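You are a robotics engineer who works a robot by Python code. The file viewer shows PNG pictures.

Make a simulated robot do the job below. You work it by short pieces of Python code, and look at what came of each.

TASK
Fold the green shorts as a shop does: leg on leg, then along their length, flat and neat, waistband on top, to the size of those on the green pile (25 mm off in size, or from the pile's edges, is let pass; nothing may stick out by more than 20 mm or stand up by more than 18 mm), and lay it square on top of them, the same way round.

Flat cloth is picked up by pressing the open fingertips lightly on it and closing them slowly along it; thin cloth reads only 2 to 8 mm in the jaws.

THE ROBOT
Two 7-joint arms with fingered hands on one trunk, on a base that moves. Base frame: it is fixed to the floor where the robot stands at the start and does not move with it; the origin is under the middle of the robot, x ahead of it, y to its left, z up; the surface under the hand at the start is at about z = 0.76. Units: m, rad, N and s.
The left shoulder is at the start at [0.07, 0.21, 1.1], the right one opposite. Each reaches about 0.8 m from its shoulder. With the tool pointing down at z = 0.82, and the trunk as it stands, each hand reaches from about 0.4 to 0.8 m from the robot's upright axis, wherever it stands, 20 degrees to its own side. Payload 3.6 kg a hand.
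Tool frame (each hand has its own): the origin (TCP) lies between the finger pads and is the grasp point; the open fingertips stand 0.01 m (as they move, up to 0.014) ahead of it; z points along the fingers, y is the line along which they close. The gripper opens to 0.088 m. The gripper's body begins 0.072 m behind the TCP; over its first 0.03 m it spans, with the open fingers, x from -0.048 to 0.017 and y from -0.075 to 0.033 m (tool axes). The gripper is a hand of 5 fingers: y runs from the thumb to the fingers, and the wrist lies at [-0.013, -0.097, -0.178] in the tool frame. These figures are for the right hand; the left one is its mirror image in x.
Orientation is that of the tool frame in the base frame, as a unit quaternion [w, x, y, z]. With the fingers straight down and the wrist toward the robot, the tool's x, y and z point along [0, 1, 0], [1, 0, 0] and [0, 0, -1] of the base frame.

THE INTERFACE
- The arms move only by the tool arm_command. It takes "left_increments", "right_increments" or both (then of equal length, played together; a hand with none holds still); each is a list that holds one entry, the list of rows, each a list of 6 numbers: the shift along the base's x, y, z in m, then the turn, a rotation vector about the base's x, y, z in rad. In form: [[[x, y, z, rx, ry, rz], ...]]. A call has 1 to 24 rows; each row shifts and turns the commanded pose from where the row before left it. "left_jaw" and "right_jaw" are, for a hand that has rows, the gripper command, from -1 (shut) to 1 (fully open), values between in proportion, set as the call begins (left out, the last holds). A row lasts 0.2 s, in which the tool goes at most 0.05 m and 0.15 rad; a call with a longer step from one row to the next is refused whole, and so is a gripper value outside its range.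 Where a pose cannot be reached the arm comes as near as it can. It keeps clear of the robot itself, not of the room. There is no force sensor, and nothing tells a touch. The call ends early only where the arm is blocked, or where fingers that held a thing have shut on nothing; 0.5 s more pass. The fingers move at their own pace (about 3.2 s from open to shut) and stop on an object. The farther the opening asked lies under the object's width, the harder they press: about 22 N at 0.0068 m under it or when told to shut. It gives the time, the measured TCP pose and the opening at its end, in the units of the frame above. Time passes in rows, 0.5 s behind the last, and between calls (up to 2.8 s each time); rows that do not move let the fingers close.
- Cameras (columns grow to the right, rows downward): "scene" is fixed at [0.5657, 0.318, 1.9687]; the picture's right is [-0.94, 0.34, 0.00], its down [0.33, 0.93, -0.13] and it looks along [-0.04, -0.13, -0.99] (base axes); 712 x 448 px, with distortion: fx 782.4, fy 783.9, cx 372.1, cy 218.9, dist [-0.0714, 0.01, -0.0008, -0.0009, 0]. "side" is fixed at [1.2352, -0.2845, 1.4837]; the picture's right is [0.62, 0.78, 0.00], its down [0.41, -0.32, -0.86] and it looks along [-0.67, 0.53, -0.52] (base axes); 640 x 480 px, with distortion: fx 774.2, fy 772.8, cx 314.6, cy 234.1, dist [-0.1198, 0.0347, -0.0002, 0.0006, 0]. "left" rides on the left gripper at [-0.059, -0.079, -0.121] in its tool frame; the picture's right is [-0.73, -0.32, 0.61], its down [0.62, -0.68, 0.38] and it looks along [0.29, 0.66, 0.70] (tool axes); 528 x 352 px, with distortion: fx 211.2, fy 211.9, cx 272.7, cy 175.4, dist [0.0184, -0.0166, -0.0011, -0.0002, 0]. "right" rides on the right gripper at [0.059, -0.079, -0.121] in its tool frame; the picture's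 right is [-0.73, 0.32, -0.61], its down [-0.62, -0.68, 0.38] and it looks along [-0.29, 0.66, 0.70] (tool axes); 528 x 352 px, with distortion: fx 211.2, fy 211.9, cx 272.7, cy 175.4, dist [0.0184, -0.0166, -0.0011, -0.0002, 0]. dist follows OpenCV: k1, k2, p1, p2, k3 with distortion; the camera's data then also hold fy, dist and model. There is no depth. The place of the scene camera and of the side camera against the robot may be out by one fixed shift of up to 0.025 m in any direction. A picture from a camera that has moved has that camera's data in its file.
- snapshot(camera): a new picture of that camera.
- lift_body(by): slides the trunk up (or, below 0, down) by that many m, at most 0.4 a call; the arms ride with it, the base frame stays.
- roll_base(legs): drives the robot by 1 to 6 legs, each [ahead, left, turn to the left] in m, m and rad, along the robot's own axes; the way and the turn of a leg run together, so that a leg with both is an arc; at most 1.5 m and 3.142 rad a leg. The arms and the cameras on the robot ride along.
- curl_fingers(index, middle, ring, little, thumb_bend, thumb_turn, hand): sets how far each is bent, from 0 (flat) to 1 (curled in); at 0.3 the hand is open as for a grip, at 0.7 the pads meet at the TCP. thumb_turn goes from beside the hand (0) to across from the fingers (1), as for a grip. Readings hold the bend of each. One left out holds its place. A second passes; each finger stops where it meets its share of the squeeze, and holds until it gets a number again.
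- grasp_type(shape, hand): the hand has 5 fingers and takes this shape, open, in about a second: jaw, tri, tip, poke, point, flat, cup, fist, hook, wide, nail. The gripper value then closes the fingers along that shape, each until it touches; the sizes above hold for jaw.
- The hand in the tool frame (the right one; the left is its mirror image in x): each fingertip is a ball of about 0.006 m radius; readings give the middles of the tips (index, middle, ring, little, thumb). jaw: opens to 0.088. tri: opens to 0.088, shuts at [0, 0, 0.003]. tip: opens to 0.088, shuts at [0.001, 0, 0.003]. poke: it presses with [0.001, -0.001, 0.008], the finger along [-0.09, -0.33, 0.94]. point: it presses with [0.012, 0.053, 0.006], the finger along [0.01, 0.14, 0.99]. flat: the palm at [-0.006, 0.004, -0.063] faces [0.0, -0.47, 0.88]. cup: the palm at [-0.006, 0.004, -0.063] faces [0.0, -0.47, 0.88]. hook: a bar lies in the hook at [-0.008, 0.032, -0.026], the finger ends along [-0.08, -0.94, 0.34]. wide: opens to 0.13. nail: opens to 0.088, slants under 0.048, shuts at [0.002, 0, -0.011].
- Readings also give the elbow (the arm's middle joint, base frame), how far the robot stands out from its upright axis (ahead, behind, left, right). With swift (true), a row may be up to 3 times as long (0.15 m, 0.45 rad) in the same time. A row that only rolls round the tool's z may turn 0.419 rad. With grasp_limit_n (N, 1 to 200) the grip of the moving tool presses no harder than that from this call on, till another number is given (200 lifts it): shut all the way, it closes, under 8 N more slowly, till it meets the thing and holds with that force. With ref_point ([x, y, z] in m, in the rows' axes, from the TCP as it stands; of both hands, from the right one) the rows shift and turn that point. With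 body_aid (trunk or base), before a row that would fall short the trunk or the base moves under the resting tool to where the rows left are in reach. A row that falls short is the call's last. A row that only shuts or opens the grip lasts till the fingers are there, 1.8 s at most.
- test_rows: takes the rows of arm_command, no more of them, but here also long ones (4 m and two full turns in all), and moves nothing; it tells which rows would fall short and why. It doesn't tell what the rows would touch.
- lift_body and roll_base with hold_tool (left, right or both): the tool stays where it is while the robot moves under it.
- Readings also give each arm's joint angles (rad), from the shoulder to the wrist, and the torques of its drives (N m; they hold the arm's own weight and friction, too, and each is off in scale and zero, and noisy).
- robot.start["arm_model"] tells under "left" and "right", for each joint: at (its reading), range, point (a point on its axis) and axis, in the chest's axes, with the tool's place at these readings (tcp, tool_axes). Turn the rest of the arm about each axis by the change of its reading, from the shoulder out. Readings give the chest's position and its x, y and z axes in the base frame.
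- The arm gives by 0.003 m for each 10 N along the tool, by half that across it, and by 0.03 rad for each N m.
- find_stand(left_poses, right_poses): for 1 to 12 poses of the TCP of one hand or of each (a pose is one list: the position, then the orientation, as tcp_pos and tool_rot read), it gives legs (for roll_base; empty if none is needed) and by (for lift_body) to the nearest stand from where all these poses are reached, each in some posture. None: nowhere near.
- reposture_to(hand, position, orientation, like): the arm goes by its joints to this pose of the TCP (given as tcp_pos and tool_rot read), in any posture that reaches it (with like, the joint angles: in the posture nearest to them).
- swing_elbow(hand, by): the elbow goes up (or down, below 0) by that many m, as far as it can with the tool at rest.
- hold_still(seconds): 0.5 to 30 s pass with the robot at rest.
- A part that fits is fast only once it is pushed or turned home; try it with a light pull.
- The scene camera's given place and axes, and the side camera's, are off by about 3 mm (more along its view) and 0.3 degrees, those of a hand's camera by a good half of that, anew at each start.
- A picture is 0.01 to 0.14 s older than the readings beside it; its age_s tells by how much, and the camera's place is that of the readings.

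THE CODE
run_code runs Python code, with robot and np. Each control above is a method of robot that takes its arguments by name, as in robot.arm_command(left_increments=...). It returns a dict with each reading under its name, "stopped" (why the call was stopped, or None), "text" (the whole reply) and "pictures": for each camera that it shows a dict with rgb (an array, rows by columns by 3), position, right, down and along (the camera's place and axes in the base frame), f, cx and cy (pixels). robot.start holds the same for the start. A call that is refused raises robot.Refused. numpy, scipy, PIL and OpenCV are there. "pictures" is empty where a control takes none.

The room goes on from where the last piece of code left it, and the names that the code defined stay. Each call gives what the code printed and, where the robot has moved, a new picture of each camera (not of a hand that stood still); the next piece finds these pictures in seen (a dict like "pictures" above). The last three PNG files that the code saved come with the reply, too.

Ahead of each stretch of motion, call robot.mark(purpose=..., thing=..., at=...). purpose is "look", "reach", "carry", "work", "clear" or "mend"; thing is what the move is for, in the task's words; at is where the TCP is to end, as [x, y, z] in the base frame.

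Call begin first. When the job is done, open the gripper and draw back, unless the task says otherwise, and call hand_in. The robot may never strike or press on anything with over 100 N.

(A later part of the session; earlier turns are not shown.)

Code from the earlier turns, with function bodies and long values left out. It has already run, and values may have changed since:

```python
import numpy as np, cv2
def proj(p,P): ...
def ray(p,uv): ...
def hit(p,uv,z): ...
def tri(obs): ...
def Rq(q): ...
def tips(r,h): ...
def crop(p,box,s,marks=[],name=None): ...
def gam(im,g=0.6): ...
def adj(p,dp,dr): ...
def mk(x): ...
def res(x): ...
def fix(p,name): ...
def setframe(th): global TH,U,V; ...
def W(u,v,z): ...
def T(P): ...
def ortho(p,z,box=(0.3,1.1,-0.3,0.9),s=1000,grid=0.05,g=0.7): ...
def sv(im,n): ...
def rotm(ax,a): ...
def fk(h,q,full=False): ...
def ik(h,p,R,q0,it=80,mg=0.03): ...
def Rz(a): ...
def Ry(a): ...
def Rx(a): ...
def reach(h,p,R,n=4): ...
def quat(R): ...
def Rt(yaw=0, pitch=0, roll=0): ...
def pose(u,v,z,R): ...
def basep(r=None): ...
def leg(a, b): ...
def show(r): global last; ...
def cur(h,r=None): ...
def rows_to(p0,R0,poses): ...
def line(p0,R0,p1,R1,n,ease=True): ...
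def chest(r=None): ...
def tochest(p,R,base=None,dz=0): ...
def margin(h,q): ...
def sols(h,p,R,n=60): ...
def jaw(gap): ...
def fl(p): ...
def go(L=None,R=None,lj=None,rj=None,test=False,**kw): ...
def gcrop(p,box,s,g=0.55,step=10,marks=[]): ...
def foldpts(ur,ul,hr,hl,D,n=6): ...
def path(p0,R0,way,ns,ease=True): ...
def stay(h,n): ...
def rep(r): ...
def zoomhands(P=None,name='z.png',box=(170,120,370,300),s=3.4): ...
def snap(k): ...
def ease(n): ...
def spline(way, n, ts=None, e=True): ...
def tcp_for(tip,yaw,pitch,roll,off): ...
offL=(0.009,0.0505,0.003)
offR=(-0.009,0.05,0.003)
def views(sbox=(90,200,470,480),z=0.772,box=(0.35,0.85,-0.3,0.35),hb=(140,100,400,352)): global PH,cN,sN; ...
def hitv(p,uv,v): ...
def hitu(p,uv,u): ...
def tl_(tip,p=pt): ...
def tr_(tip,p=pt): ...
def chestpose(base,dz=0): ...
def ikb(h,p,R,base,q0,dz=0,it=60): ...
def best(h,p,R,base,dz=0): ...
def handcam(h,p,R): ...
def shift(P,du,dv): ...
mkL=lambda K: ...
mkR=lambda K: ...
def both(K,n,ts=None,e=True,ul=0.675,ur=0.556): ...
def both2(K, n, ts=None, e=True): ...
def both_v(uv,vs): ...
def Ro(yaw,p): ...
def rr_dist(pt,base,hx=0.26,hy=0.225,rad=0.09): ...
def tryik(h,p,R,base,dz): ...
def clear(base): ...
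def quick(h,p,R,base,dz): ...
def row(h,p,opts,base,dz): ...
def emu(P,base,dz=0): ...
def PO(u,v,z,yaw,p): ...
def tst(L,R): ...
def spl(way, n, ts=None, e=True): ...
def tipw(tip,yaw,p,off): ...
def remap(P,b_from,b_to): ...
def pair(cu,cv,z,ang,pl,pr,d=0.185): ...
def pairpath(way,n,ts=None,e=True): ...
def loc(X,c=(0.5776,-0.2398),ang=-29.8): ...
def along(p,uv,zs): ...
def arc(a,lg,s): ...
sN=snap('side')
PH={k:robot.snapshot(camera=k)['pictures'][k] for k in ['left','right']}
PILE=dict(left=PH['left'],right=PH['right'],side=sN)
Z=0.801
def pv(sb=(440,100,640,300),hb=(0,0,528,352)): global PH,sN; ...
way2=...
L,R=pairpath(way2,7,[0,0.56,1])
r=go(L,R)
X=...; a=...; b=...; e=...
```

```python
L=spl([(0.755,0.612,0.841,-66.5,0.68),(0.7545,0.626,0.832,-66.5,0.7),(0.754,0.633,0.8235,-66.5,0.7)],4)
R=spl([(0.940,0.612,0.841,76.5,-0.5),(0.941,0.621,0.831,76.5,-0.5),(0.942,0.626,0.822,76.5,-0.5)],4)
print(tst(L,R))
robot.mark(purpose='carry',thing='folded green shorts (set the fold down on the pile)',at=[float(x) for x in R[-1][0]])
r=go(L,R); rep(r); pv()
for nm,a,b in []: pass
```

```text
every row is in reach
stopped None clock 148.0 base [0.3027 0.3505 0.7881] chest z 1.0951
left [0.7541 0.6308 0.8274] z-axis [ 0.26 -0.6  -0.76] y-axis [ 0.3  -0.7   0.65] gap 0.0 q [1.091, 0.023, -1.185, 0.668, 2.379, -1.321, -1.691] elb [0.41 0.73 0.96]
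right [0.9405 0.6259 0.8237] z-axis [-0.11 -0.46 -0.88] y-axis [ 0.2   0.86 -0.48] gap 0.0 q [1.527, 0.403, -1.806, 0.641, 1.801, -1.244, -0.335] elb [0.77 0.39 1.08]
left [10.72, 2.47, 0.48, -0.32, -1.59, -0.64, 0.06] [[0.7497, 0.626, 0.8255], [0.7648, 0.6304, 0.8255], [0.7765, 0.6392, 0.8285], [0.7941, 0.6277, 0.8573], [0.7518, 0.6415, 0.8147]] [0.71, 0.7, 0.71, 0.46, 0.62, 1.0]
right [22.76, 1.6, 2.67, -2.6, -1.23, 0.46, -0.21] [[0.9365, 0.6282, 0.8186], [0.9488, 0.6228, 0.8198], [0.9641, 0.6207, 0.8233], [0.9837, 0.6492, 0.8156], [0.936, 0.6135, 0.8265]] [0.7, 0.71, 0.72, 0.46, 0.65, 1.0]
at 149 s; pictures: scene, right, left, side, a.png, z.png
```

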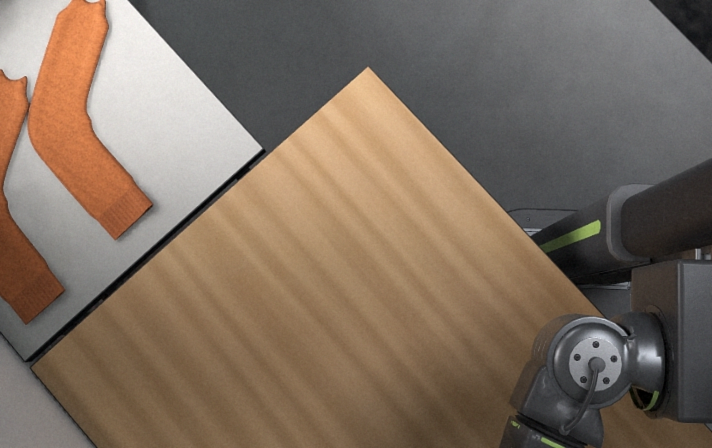

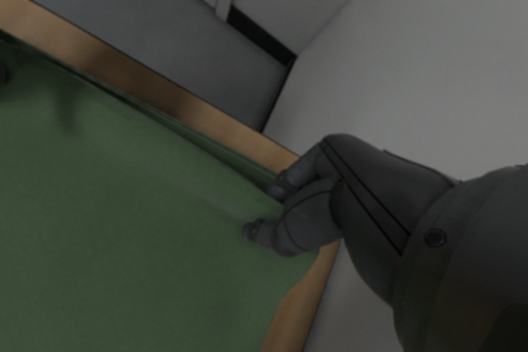

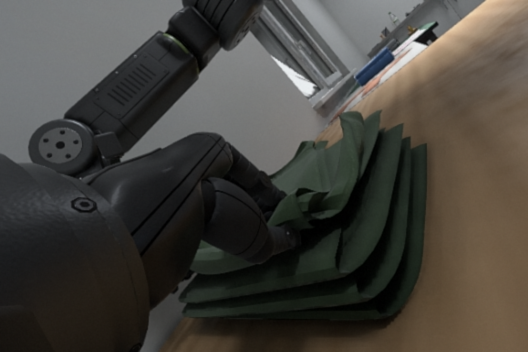

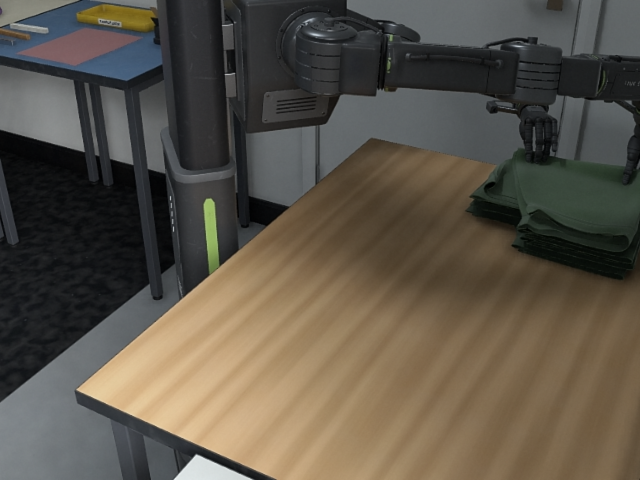

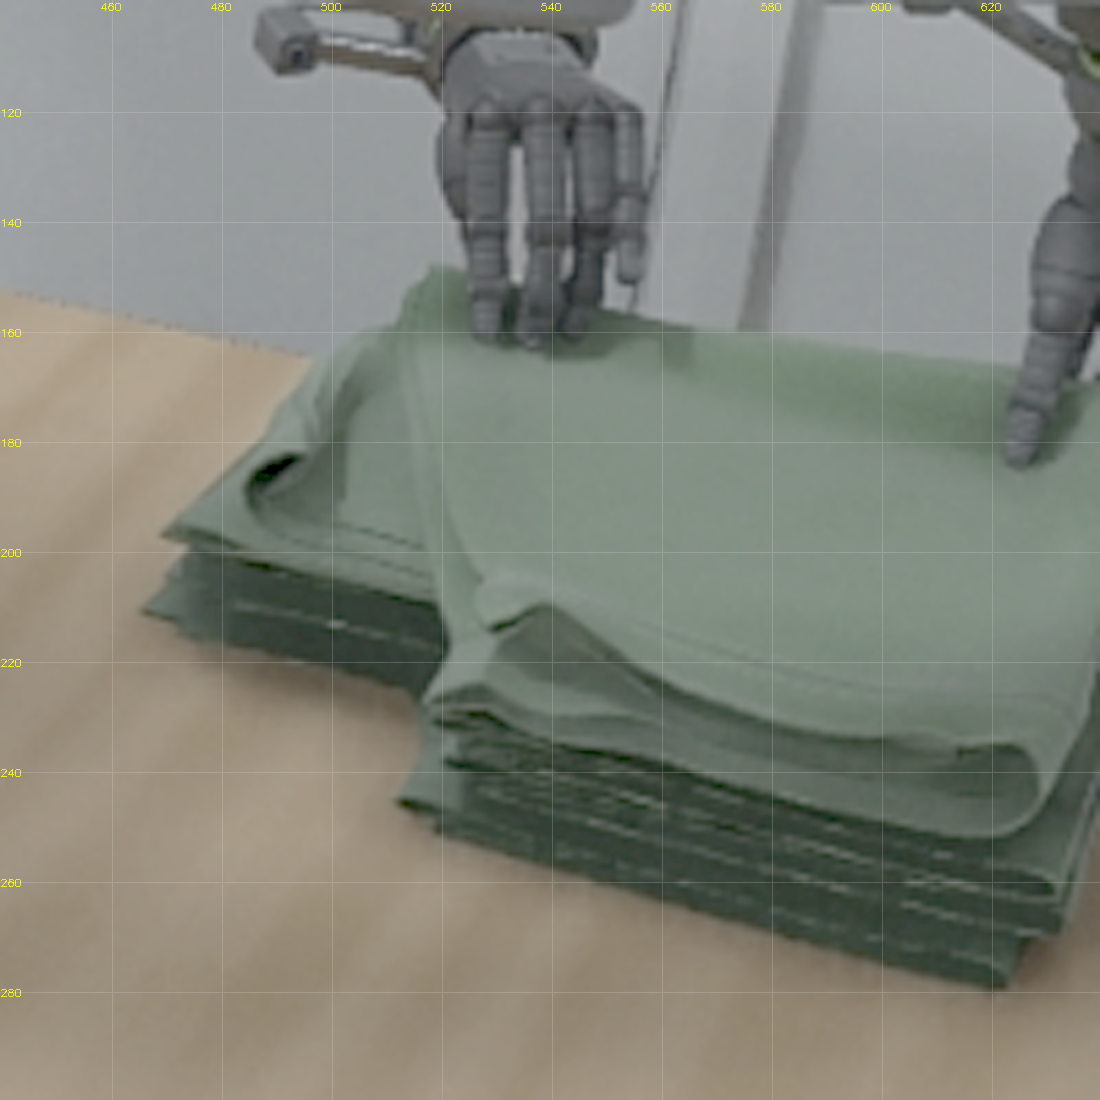

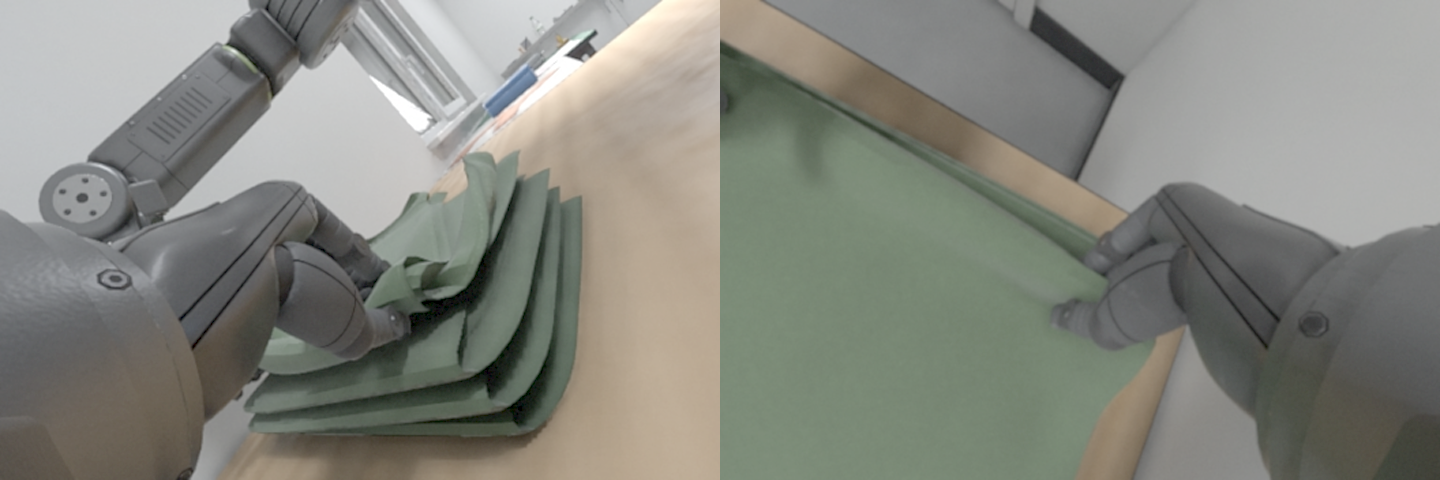

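```python
L=[];R=[]
for i in range(1,9):
    s=i/8; g=min(0.004+0.0055*i,0.045); q=1-(1-s)**2.2
    L.append(PO(*tipw((0.7497+0.002*s,0.627-0.002*s,0.8245+0.0115*q),-66.5,0.7-0.4*s,(-0.005,g/2+0.004+0.002*s,0.003))))
    R.append(PO(*tipw((0.937,0.6135,0.826+0.012*q),76.5,-0.5+0.25*s,(0,-(g/2+0.0095-0.003*s),0.003))))
print([np.round(T(p[0]),4).tolist() for p in L]); print([np.round(T(p[0]),4).tolist() for p in R])
t=tst(L,R); print(t)
if t.startswith('every'):
    robot.mark(purpose='clear',thing='folded green shorts (let go of the fold)',at=[float(x) for x in R[-1][0]])
    r=go(L,R,lj=jaw(0.045),rj=jaw(0.045)); rep(r); pv()
```

```text
[[0.751, 0.637, 0.8244], [0.7502, 0.6391, 0.8256], [0.7493, 0.6414, 0.8266], [0.7484, 0.6438, 0.8275], [0.7475, 0.6463, 0.8282], [0.7465, 0.6488, 0.8289], [0.7455, 0.6514, 0.8294], [0.7451, 0.6528, 0.8304]]
[[0.9402, 0.6269, 0.8255], [0.9407, 0.629, 0.8275], [0.9413, 0.6313, 0.8291], [0.9418, 0.6336, 0.8305], [0.9424, 0.6359, 0.8316], [0.9429, 0.6382, 0.8324], [0.9435, 0.6406, 0.833], [0.9437, 0.6415, 0.8337]]
every row is in reach
stopped None clock 155.3 base [0.3028 0.3506 0.7881] chest z 1.0956
left [0.7427 0.6528 0.8299] z-axis [ 0.12 -0.27 -0.96] y-axis [ 0.38 -0.88  0.29] gap 0.0462 q [1.267, 0.126, -1.415, 0.934, 2.189, -1.18, -1.395] elb [0.4  0.76 1.01]
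right [0.9423 0.6414 0.8343] z-axis [-0.06 -0.24 -0.97] y-axis [ 0.22  0.94 -0.25] gap 0.0449 q [1.557, 0.593, -1.791, 0.965, 1.777, -0.99, -0.22] elb [0.8  0.34 1.09]
left [14.68, -0.9, 5.5, 1.49, 0.63, 0.02, 0.02] [[0.7503, 0.6244, 0.8347], [0.7625, 0.6301, 0.836], [0.7743, 0.6373, 0.8381], [0.7861, 0.6434, 0.8485], [0.7316, 0.6787, 0.8198]] [0.49, 0.49, 0.49, 0.5, 0.49, 1.0]
right [22.52, 0.17, 6.11, -0.12, 0.01, 0.17, -0.14] [[0.9437, 0.6688, 0.8241], [0.957, 0.6653, 0.8248], [0.9712, 0.6637, 0.8273], [0.9842, 0.6639, 0.8376], [0.9358, 0.6138, 0.8386]] [0.5, 0.49, 0.5, 0.5, 0.5, 1.0]
at 155 s; pictures: scene, right, left, side, a.png, z.png
```

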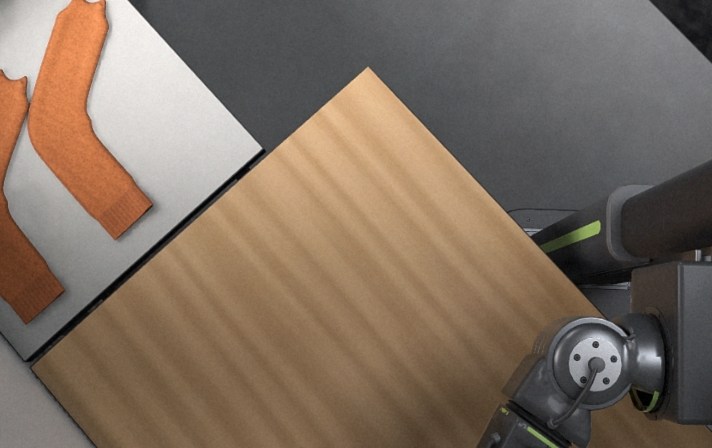

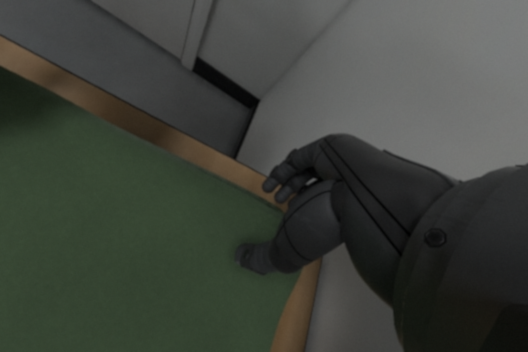

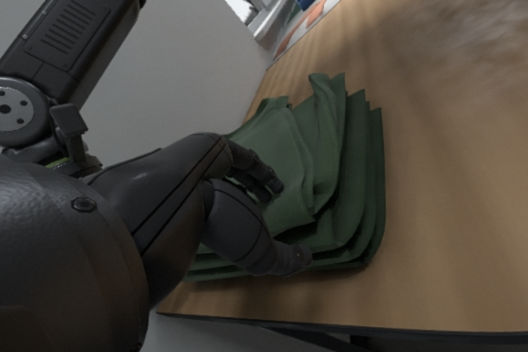

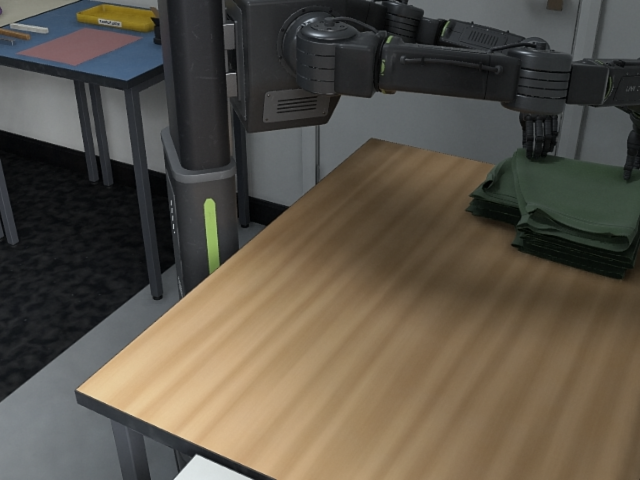

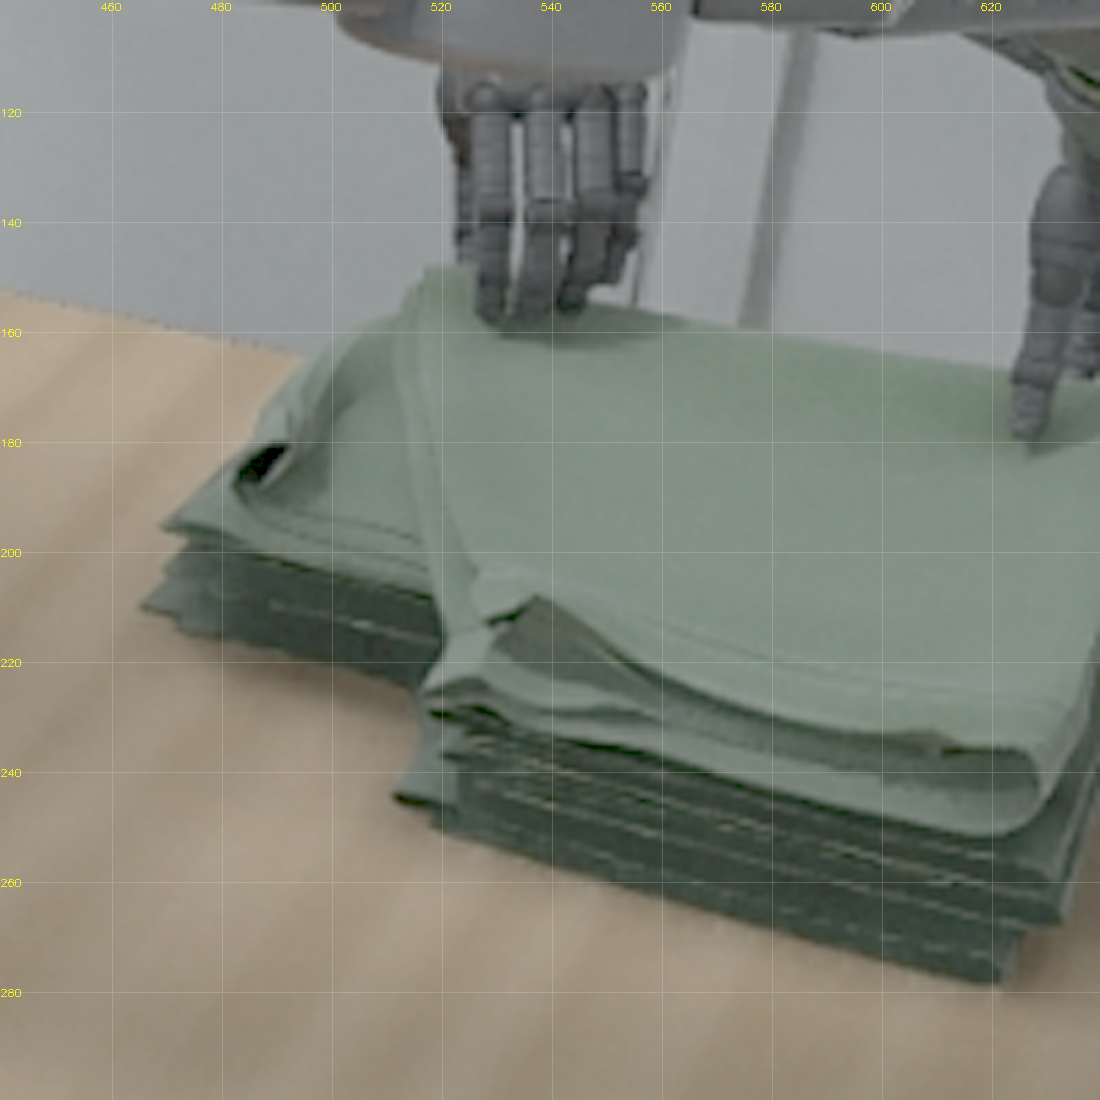

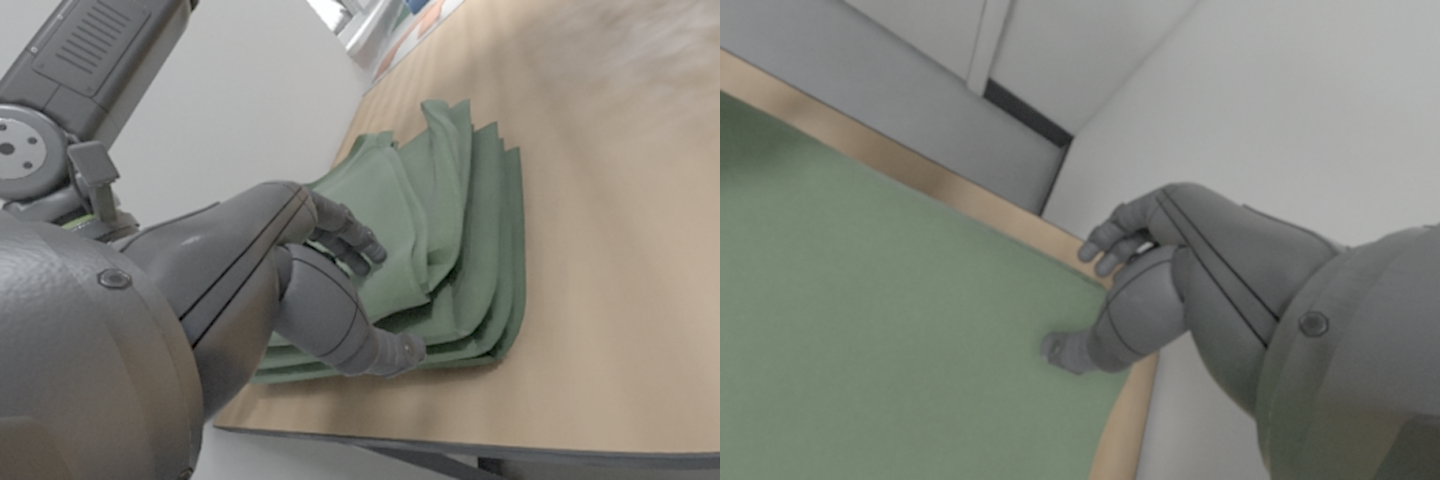

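```python
sv(gam(gcrop(PH['left'],(230,60,400,280),5,step=10),0.6),'z.png')
sv(gam(gcrop(sN,(455,135,575,255),9,step=10),0.7),'a.png')
sv(gam(gcrop(PH['right'],(130,120,400,352),4,step=20),0.6),'z2.png')
```

```text
at 155 s; pictures: z.png, a.png, z2.png
```

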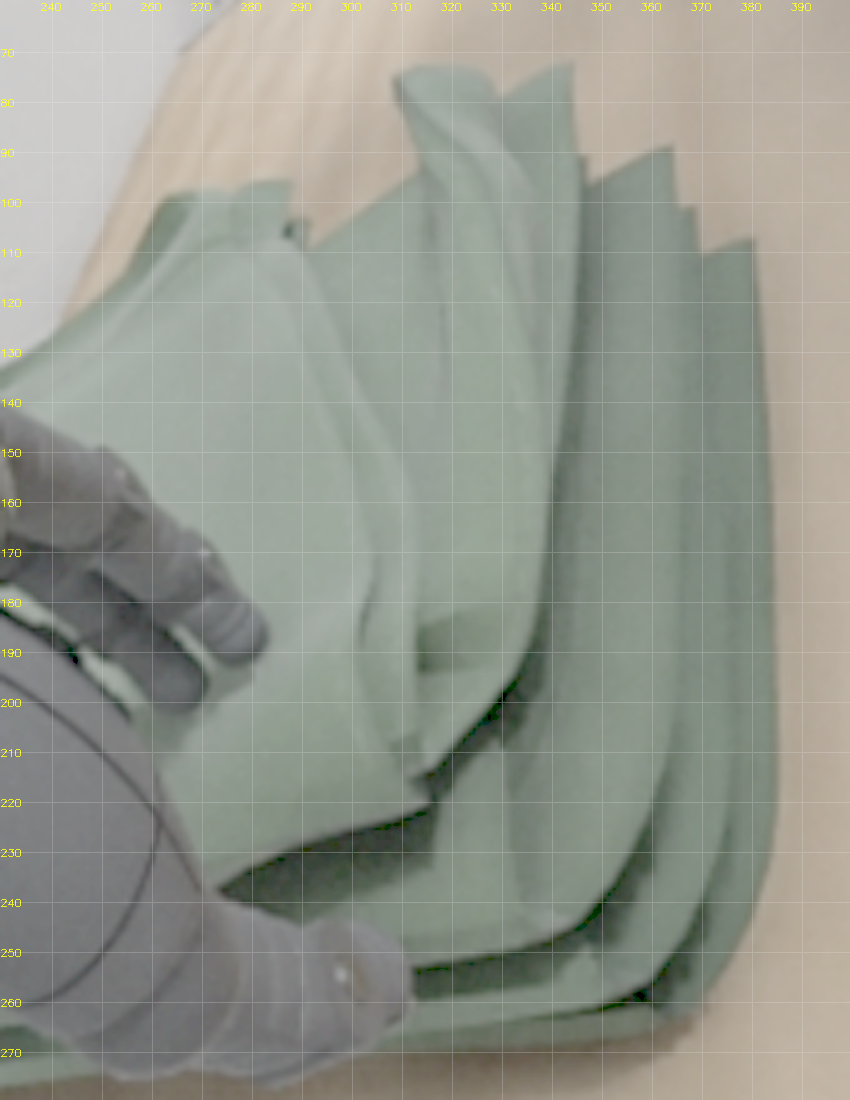

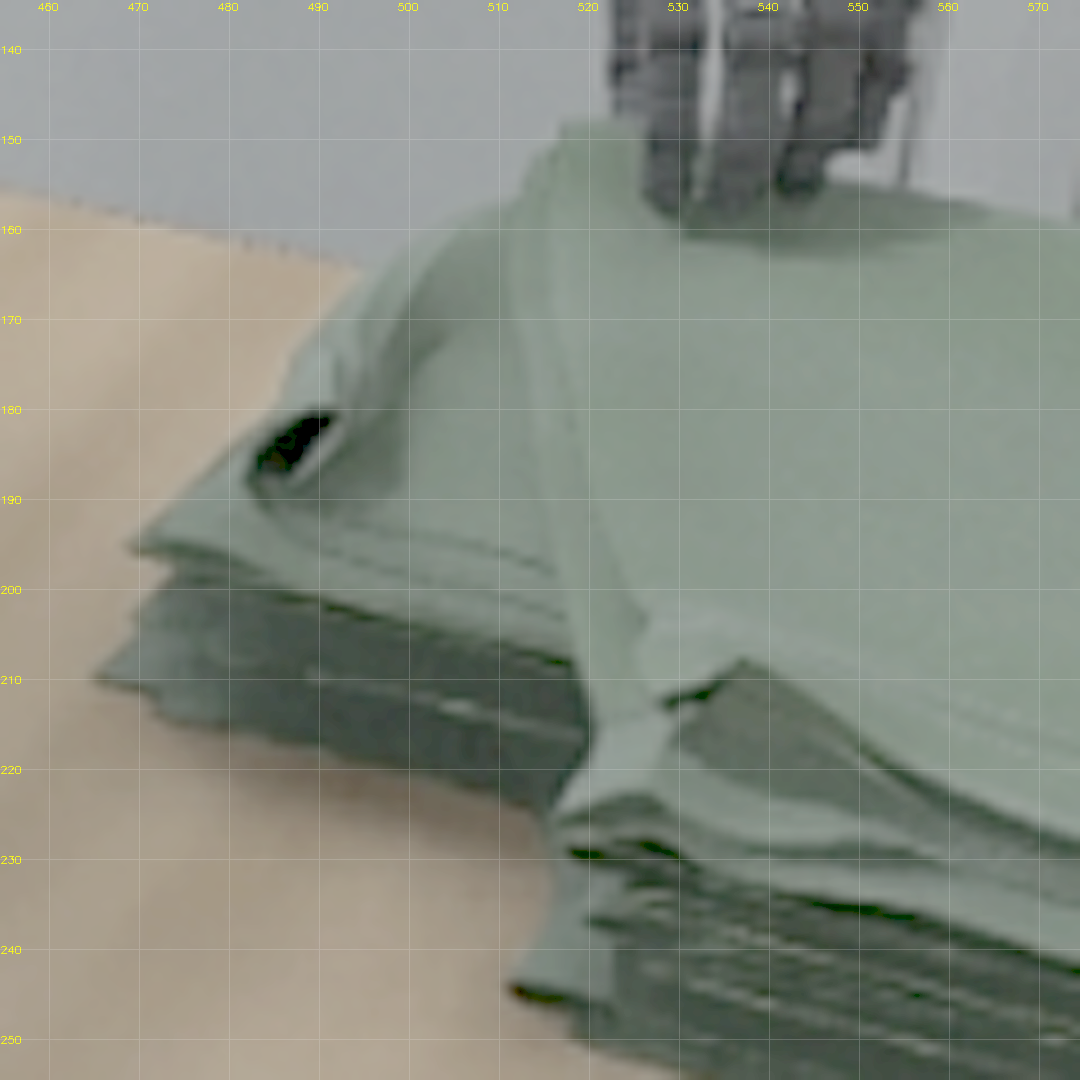

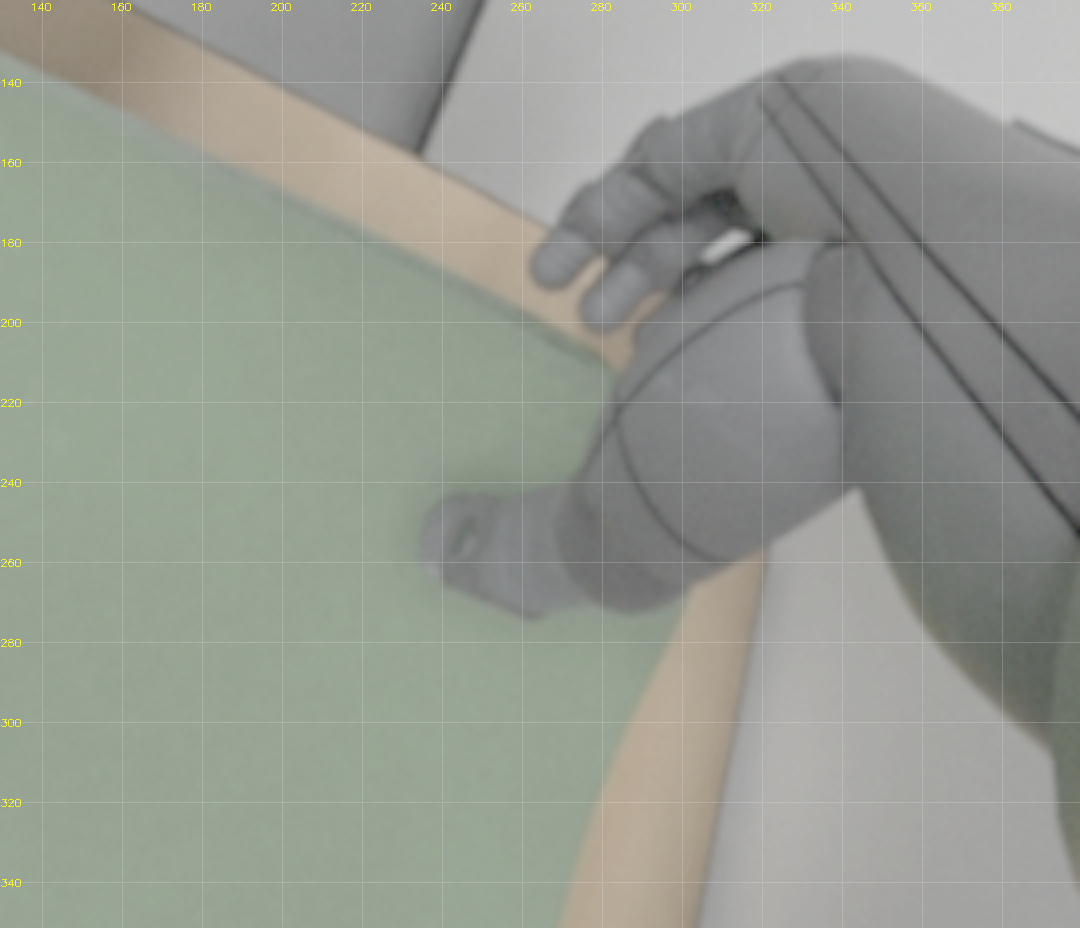

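```python
pl_=PH['left']; pr_=PH['right']
for nm,a,b in [('upper hem',(492,180),(308.5,75)),('lower hem',(468.7,195.5),(344,72)),('pile bottom hem',(465,210),(380.5,107)),('waist top',(537.3,208),(263,98.5)),('waist 2nd leg',(516.5,225.5),(288,95.5)),('fold near',(517,148),(315.5,221))]:
    X,e=tri([(sN,a),(pl_,b)]); print(nm,np.round(T(X),4),e)
print('pile fold near corner',np.round(T(hit(pl_,(346,245),0.803)),4),np.round(T(hit(pl_,(312,253),0.803)),4))
for uv in [(140,137),(180,158),(220,179),(260,199),(282,211)]: print('fold edge R',np.round(T(hit(pr_,uv,0.826)),4))
for uv in [(302,268),(290,298),(278,328),(270,350)]: print('far edge R',np.round(T(hit(pr_,uv,0.826)),4))
for uv in [(520,229),(560,238),(590,246),(620,251)]: print('waist',np.round(T(hit(sN,uv,0.807)),4))
print([np.round(T(hit(sN,uv,0.761)),4) for uv in [(465,210),(511.5,245),(622,279)]])
print([np.round(T(hit(PILE['side'],uv,0.761)),4) for uv in [(465,211),(512,246),(622,280)]])
a=crop(PILE['side'],(450,190,640,290),7); b=crop(sN,(450,190,640,290),7); sv(gam(np.vstack([a,b]),0.5),'cmp.png')
```

```text
upper hem [0.7196 0.4742 0.8421] [array([0.9, 0. ]), array([ 1.1, -0.9])]
lower hem [0.6884 0.4531 0.8119] [array([1.9, 0.4]), array([ 2.4, -2.4])]
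pile bottom hem [0.6728 0.4858 0.7622] [array([0.6, 0.1]), array([ 0.9, -0.7])]
waist top [0.8166 0.4165 0.8399] [array([ 0.8, -0.3]), array([ 0.8, -0.3])]
waist 2nd leg [0.7914 0.3924 0.8109] [array([ 0.8, -0.1]), array([ 0.7, -0.4])]
fold near [0.7128 0.6637 0.8262] [array([-0., -0.]), array([-0.1, -0. ])]
pile fold near corner [0.7057 0.6702 0.803 ] [0.7314 0.6717 0.803 ]
fold edge R [0.8482 0.657  0.826 ]
fold edge R [0.8734 0.6558 0.826 ]
fold edge R [0.9027 0.6545 0.826 ]
fold edge R [0.9369 0.6536 0.826 ]
fold edge R [0.9586 0.6523 0.826 ]
far edge R [0.9907 0.6166 0.826 ]
far edge R [0.9858 0.594  0.826 ]
far edge R [0.9815 0.574  0.826 ]
far edge R [0.9793 0.5608 0.826 ]
waist [0.7973 0.3896 0.807 ]
waist [0.8645 0.3927 0.807 ]
waist [0.9145 0.3911 0.807 ]
waist [0.9617 0.399  0.807 ]
[array([0.671 , 0.4879, 0.761 ]), array([0.7834, 0.408 , 0.761 ]), array([0.9754, 0.3914, 0.761 ])]
[array([0.6723, 0.4842, 0.761 ]), array([0.7851, 0.4052, 0.761 ]), array([0.9759, 0.3884, 0.761 ])]
at 155 s; pictures: cmp.png
```

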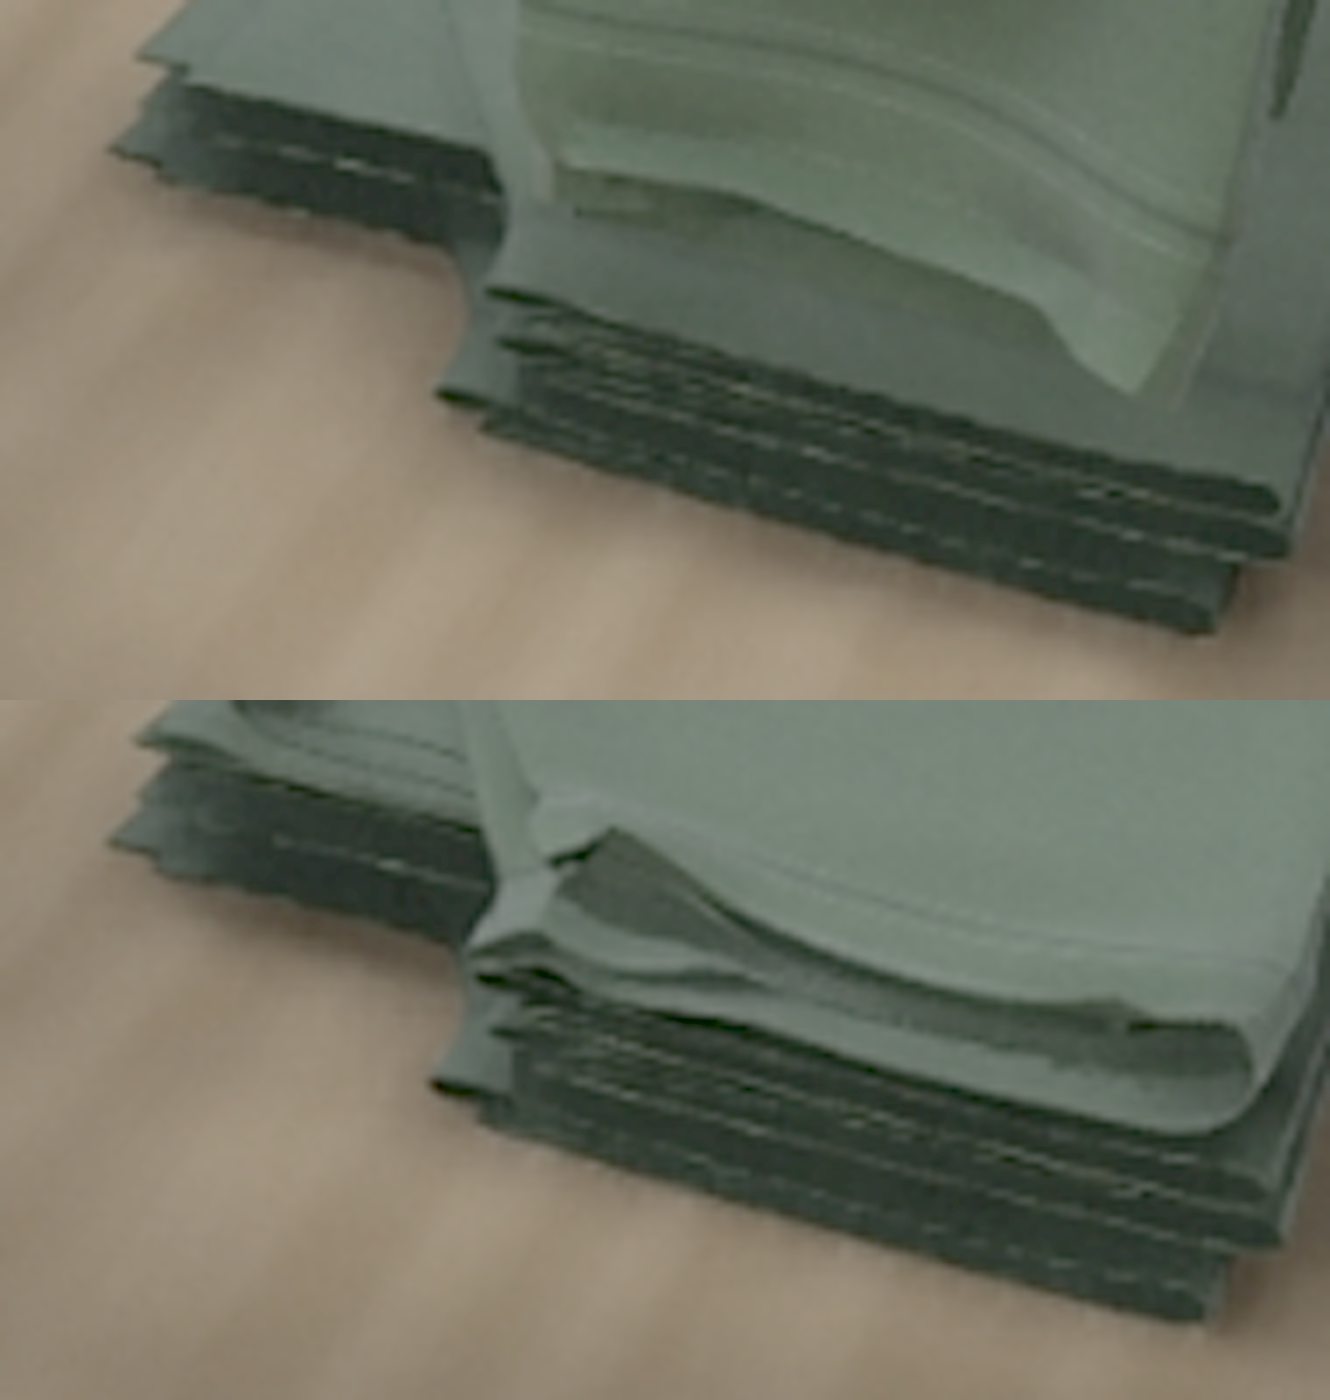

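```python
L=spl([(0.7451,0.6528,0.8304,-66.5,0.3),(0.743,0.655,0.862,-63,0.25),(0.722,0.585,0.885,-36,0.0),tipw((0.757,0.488,0.852),-5,-0.3,offL)],16,[0,0.2,0.55,1])
R=spl([(0.9437,0.6415,0.8337,76.5,-0.25),(0.943,0.644,0.868,76.5,-0.22),(0.925,0.55,0.90,76,-0.2),tipw((0.885,0.49,0.885),76,-0.25,offR)],16,[0,0.2,0.6,1])
t=tst(L,R); print(t)
if t.startswith('every'):
    robot.mark(purpose='reach',thing='green shorts (curled hem corner and waistband corner)',at=[float(x) for x in L[-1][0]])
    r=go(L,R,lj=1,rj=1); rep(r); pv()
```

```text
every row is in reach
stopped None clock 159.2 base [0.3028 0.3506 0.7881] chest z 1.0962
left [0.7064 0.4831 0.8697] z-axis [-0.29  0.03 -0.96] y-axis [ 0.95 -0.09 -0.3 ] gap 0.082 q [1.719, -0.157, -1.789, 1.569, 1.44, -1.103, 0.909] elb [0.47 0.7  1.13]
right [0.863  0.4458 0.9008] z-axis [-0.06 -0.24 -0.97] y-axis [ 0.23  0.94 -0.25] gap 0.0819 q [1.841, 1.34, -1.871, 1.944, 1.585, -1.119, 0.063] elb [0.78 0.11 1.11]
left [11.52, 0.91, 6.47, -1.1, -0.28, 0.14, 0.05] [[0.7518, 0.4735, 0.8527], [0.754, 0.488, 0.8514], [0.756, 0.5022, 0.8546], [0.7603, 0.5145, 0.8704], [0.6586, 0.4868, 0.8841]] [0.3, 0.3, 0.3, 0.3, 0.33, 0.97]
right [11.99, -1.2, 7.55, 0.17, -0.08, 0.18, -0.13] [[0.8694, 0.4928, 0.8864], [0.8835, 0.4883, 0.884], [0.8976, 0.487, 0.8875], [0.9093, 0.4867, 0.9045], [0.8512, 0.3983, 0.9124]] [0.3, 0.31, 0.3, 0.31, 0.36, 0.97]
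at 160 s; pictures: scene, right, left, side, a.png, z.png
```

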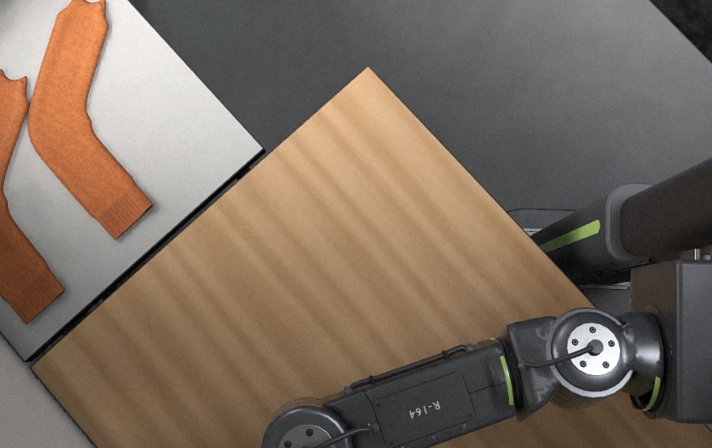

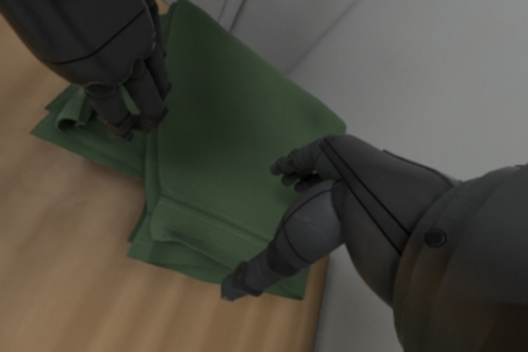

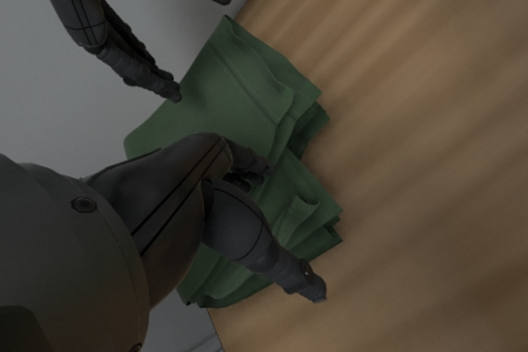

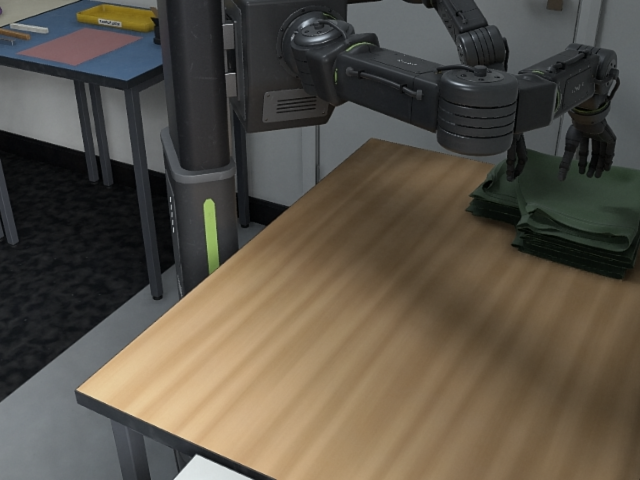

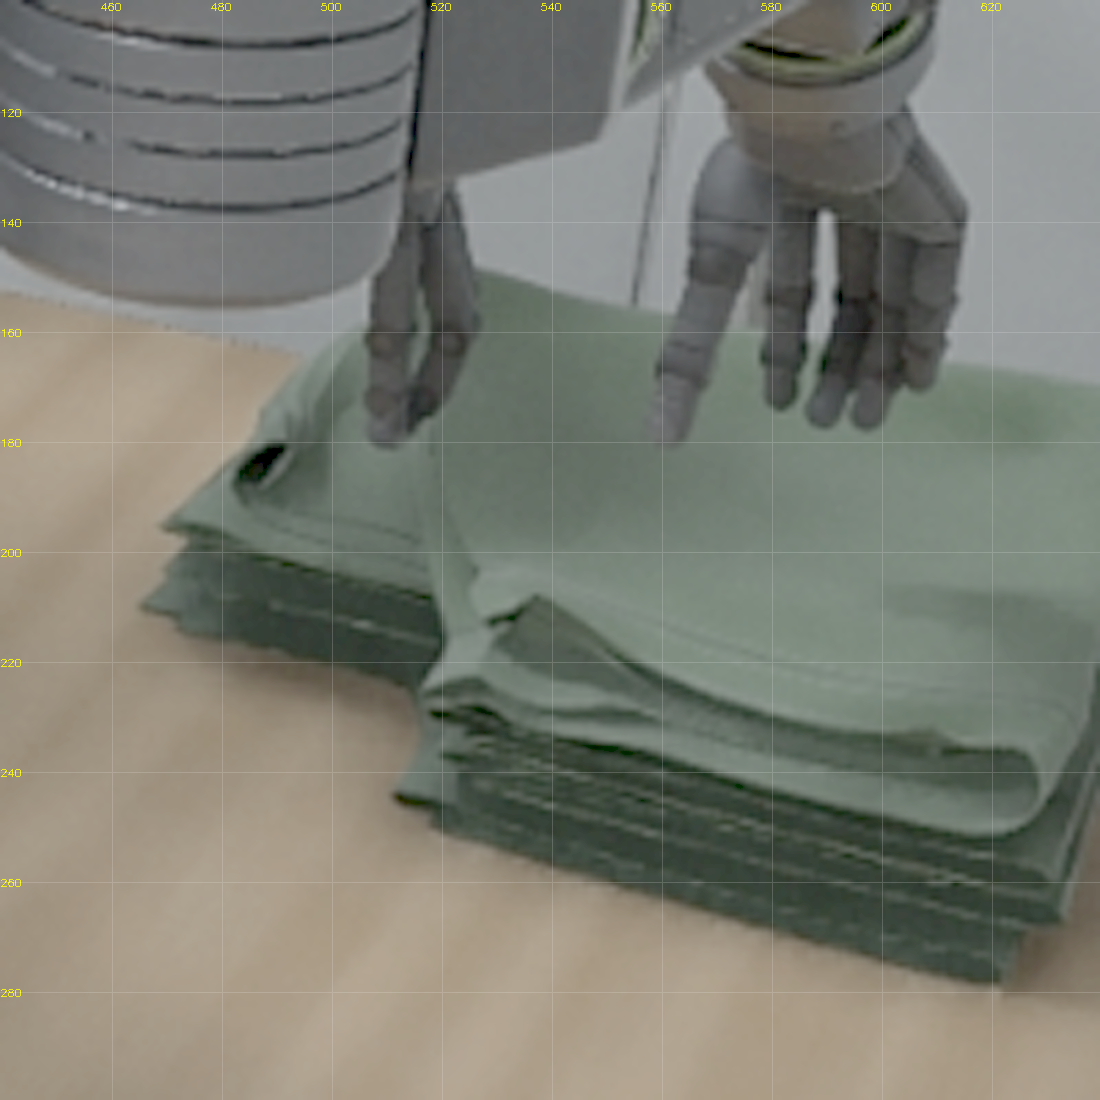

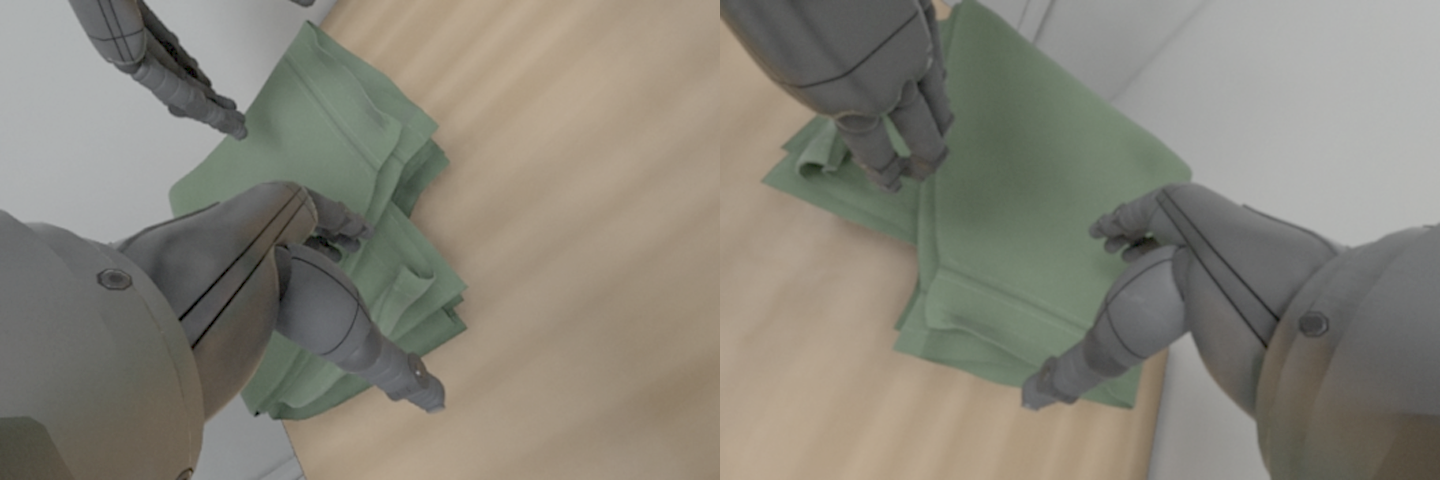

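```python
V1=dict(PH); V1['side']=sN
sv(gam(gcrop(PH['left'],(110,0,370,320),4,step=20),0.55),'z.png')
sv(gam(gcrop(PH['right'],(20,0,360,310),3.8,step=20),0.55),'z2.png')
```

```text
at 160 s; pictures: z.png, z2.png
```

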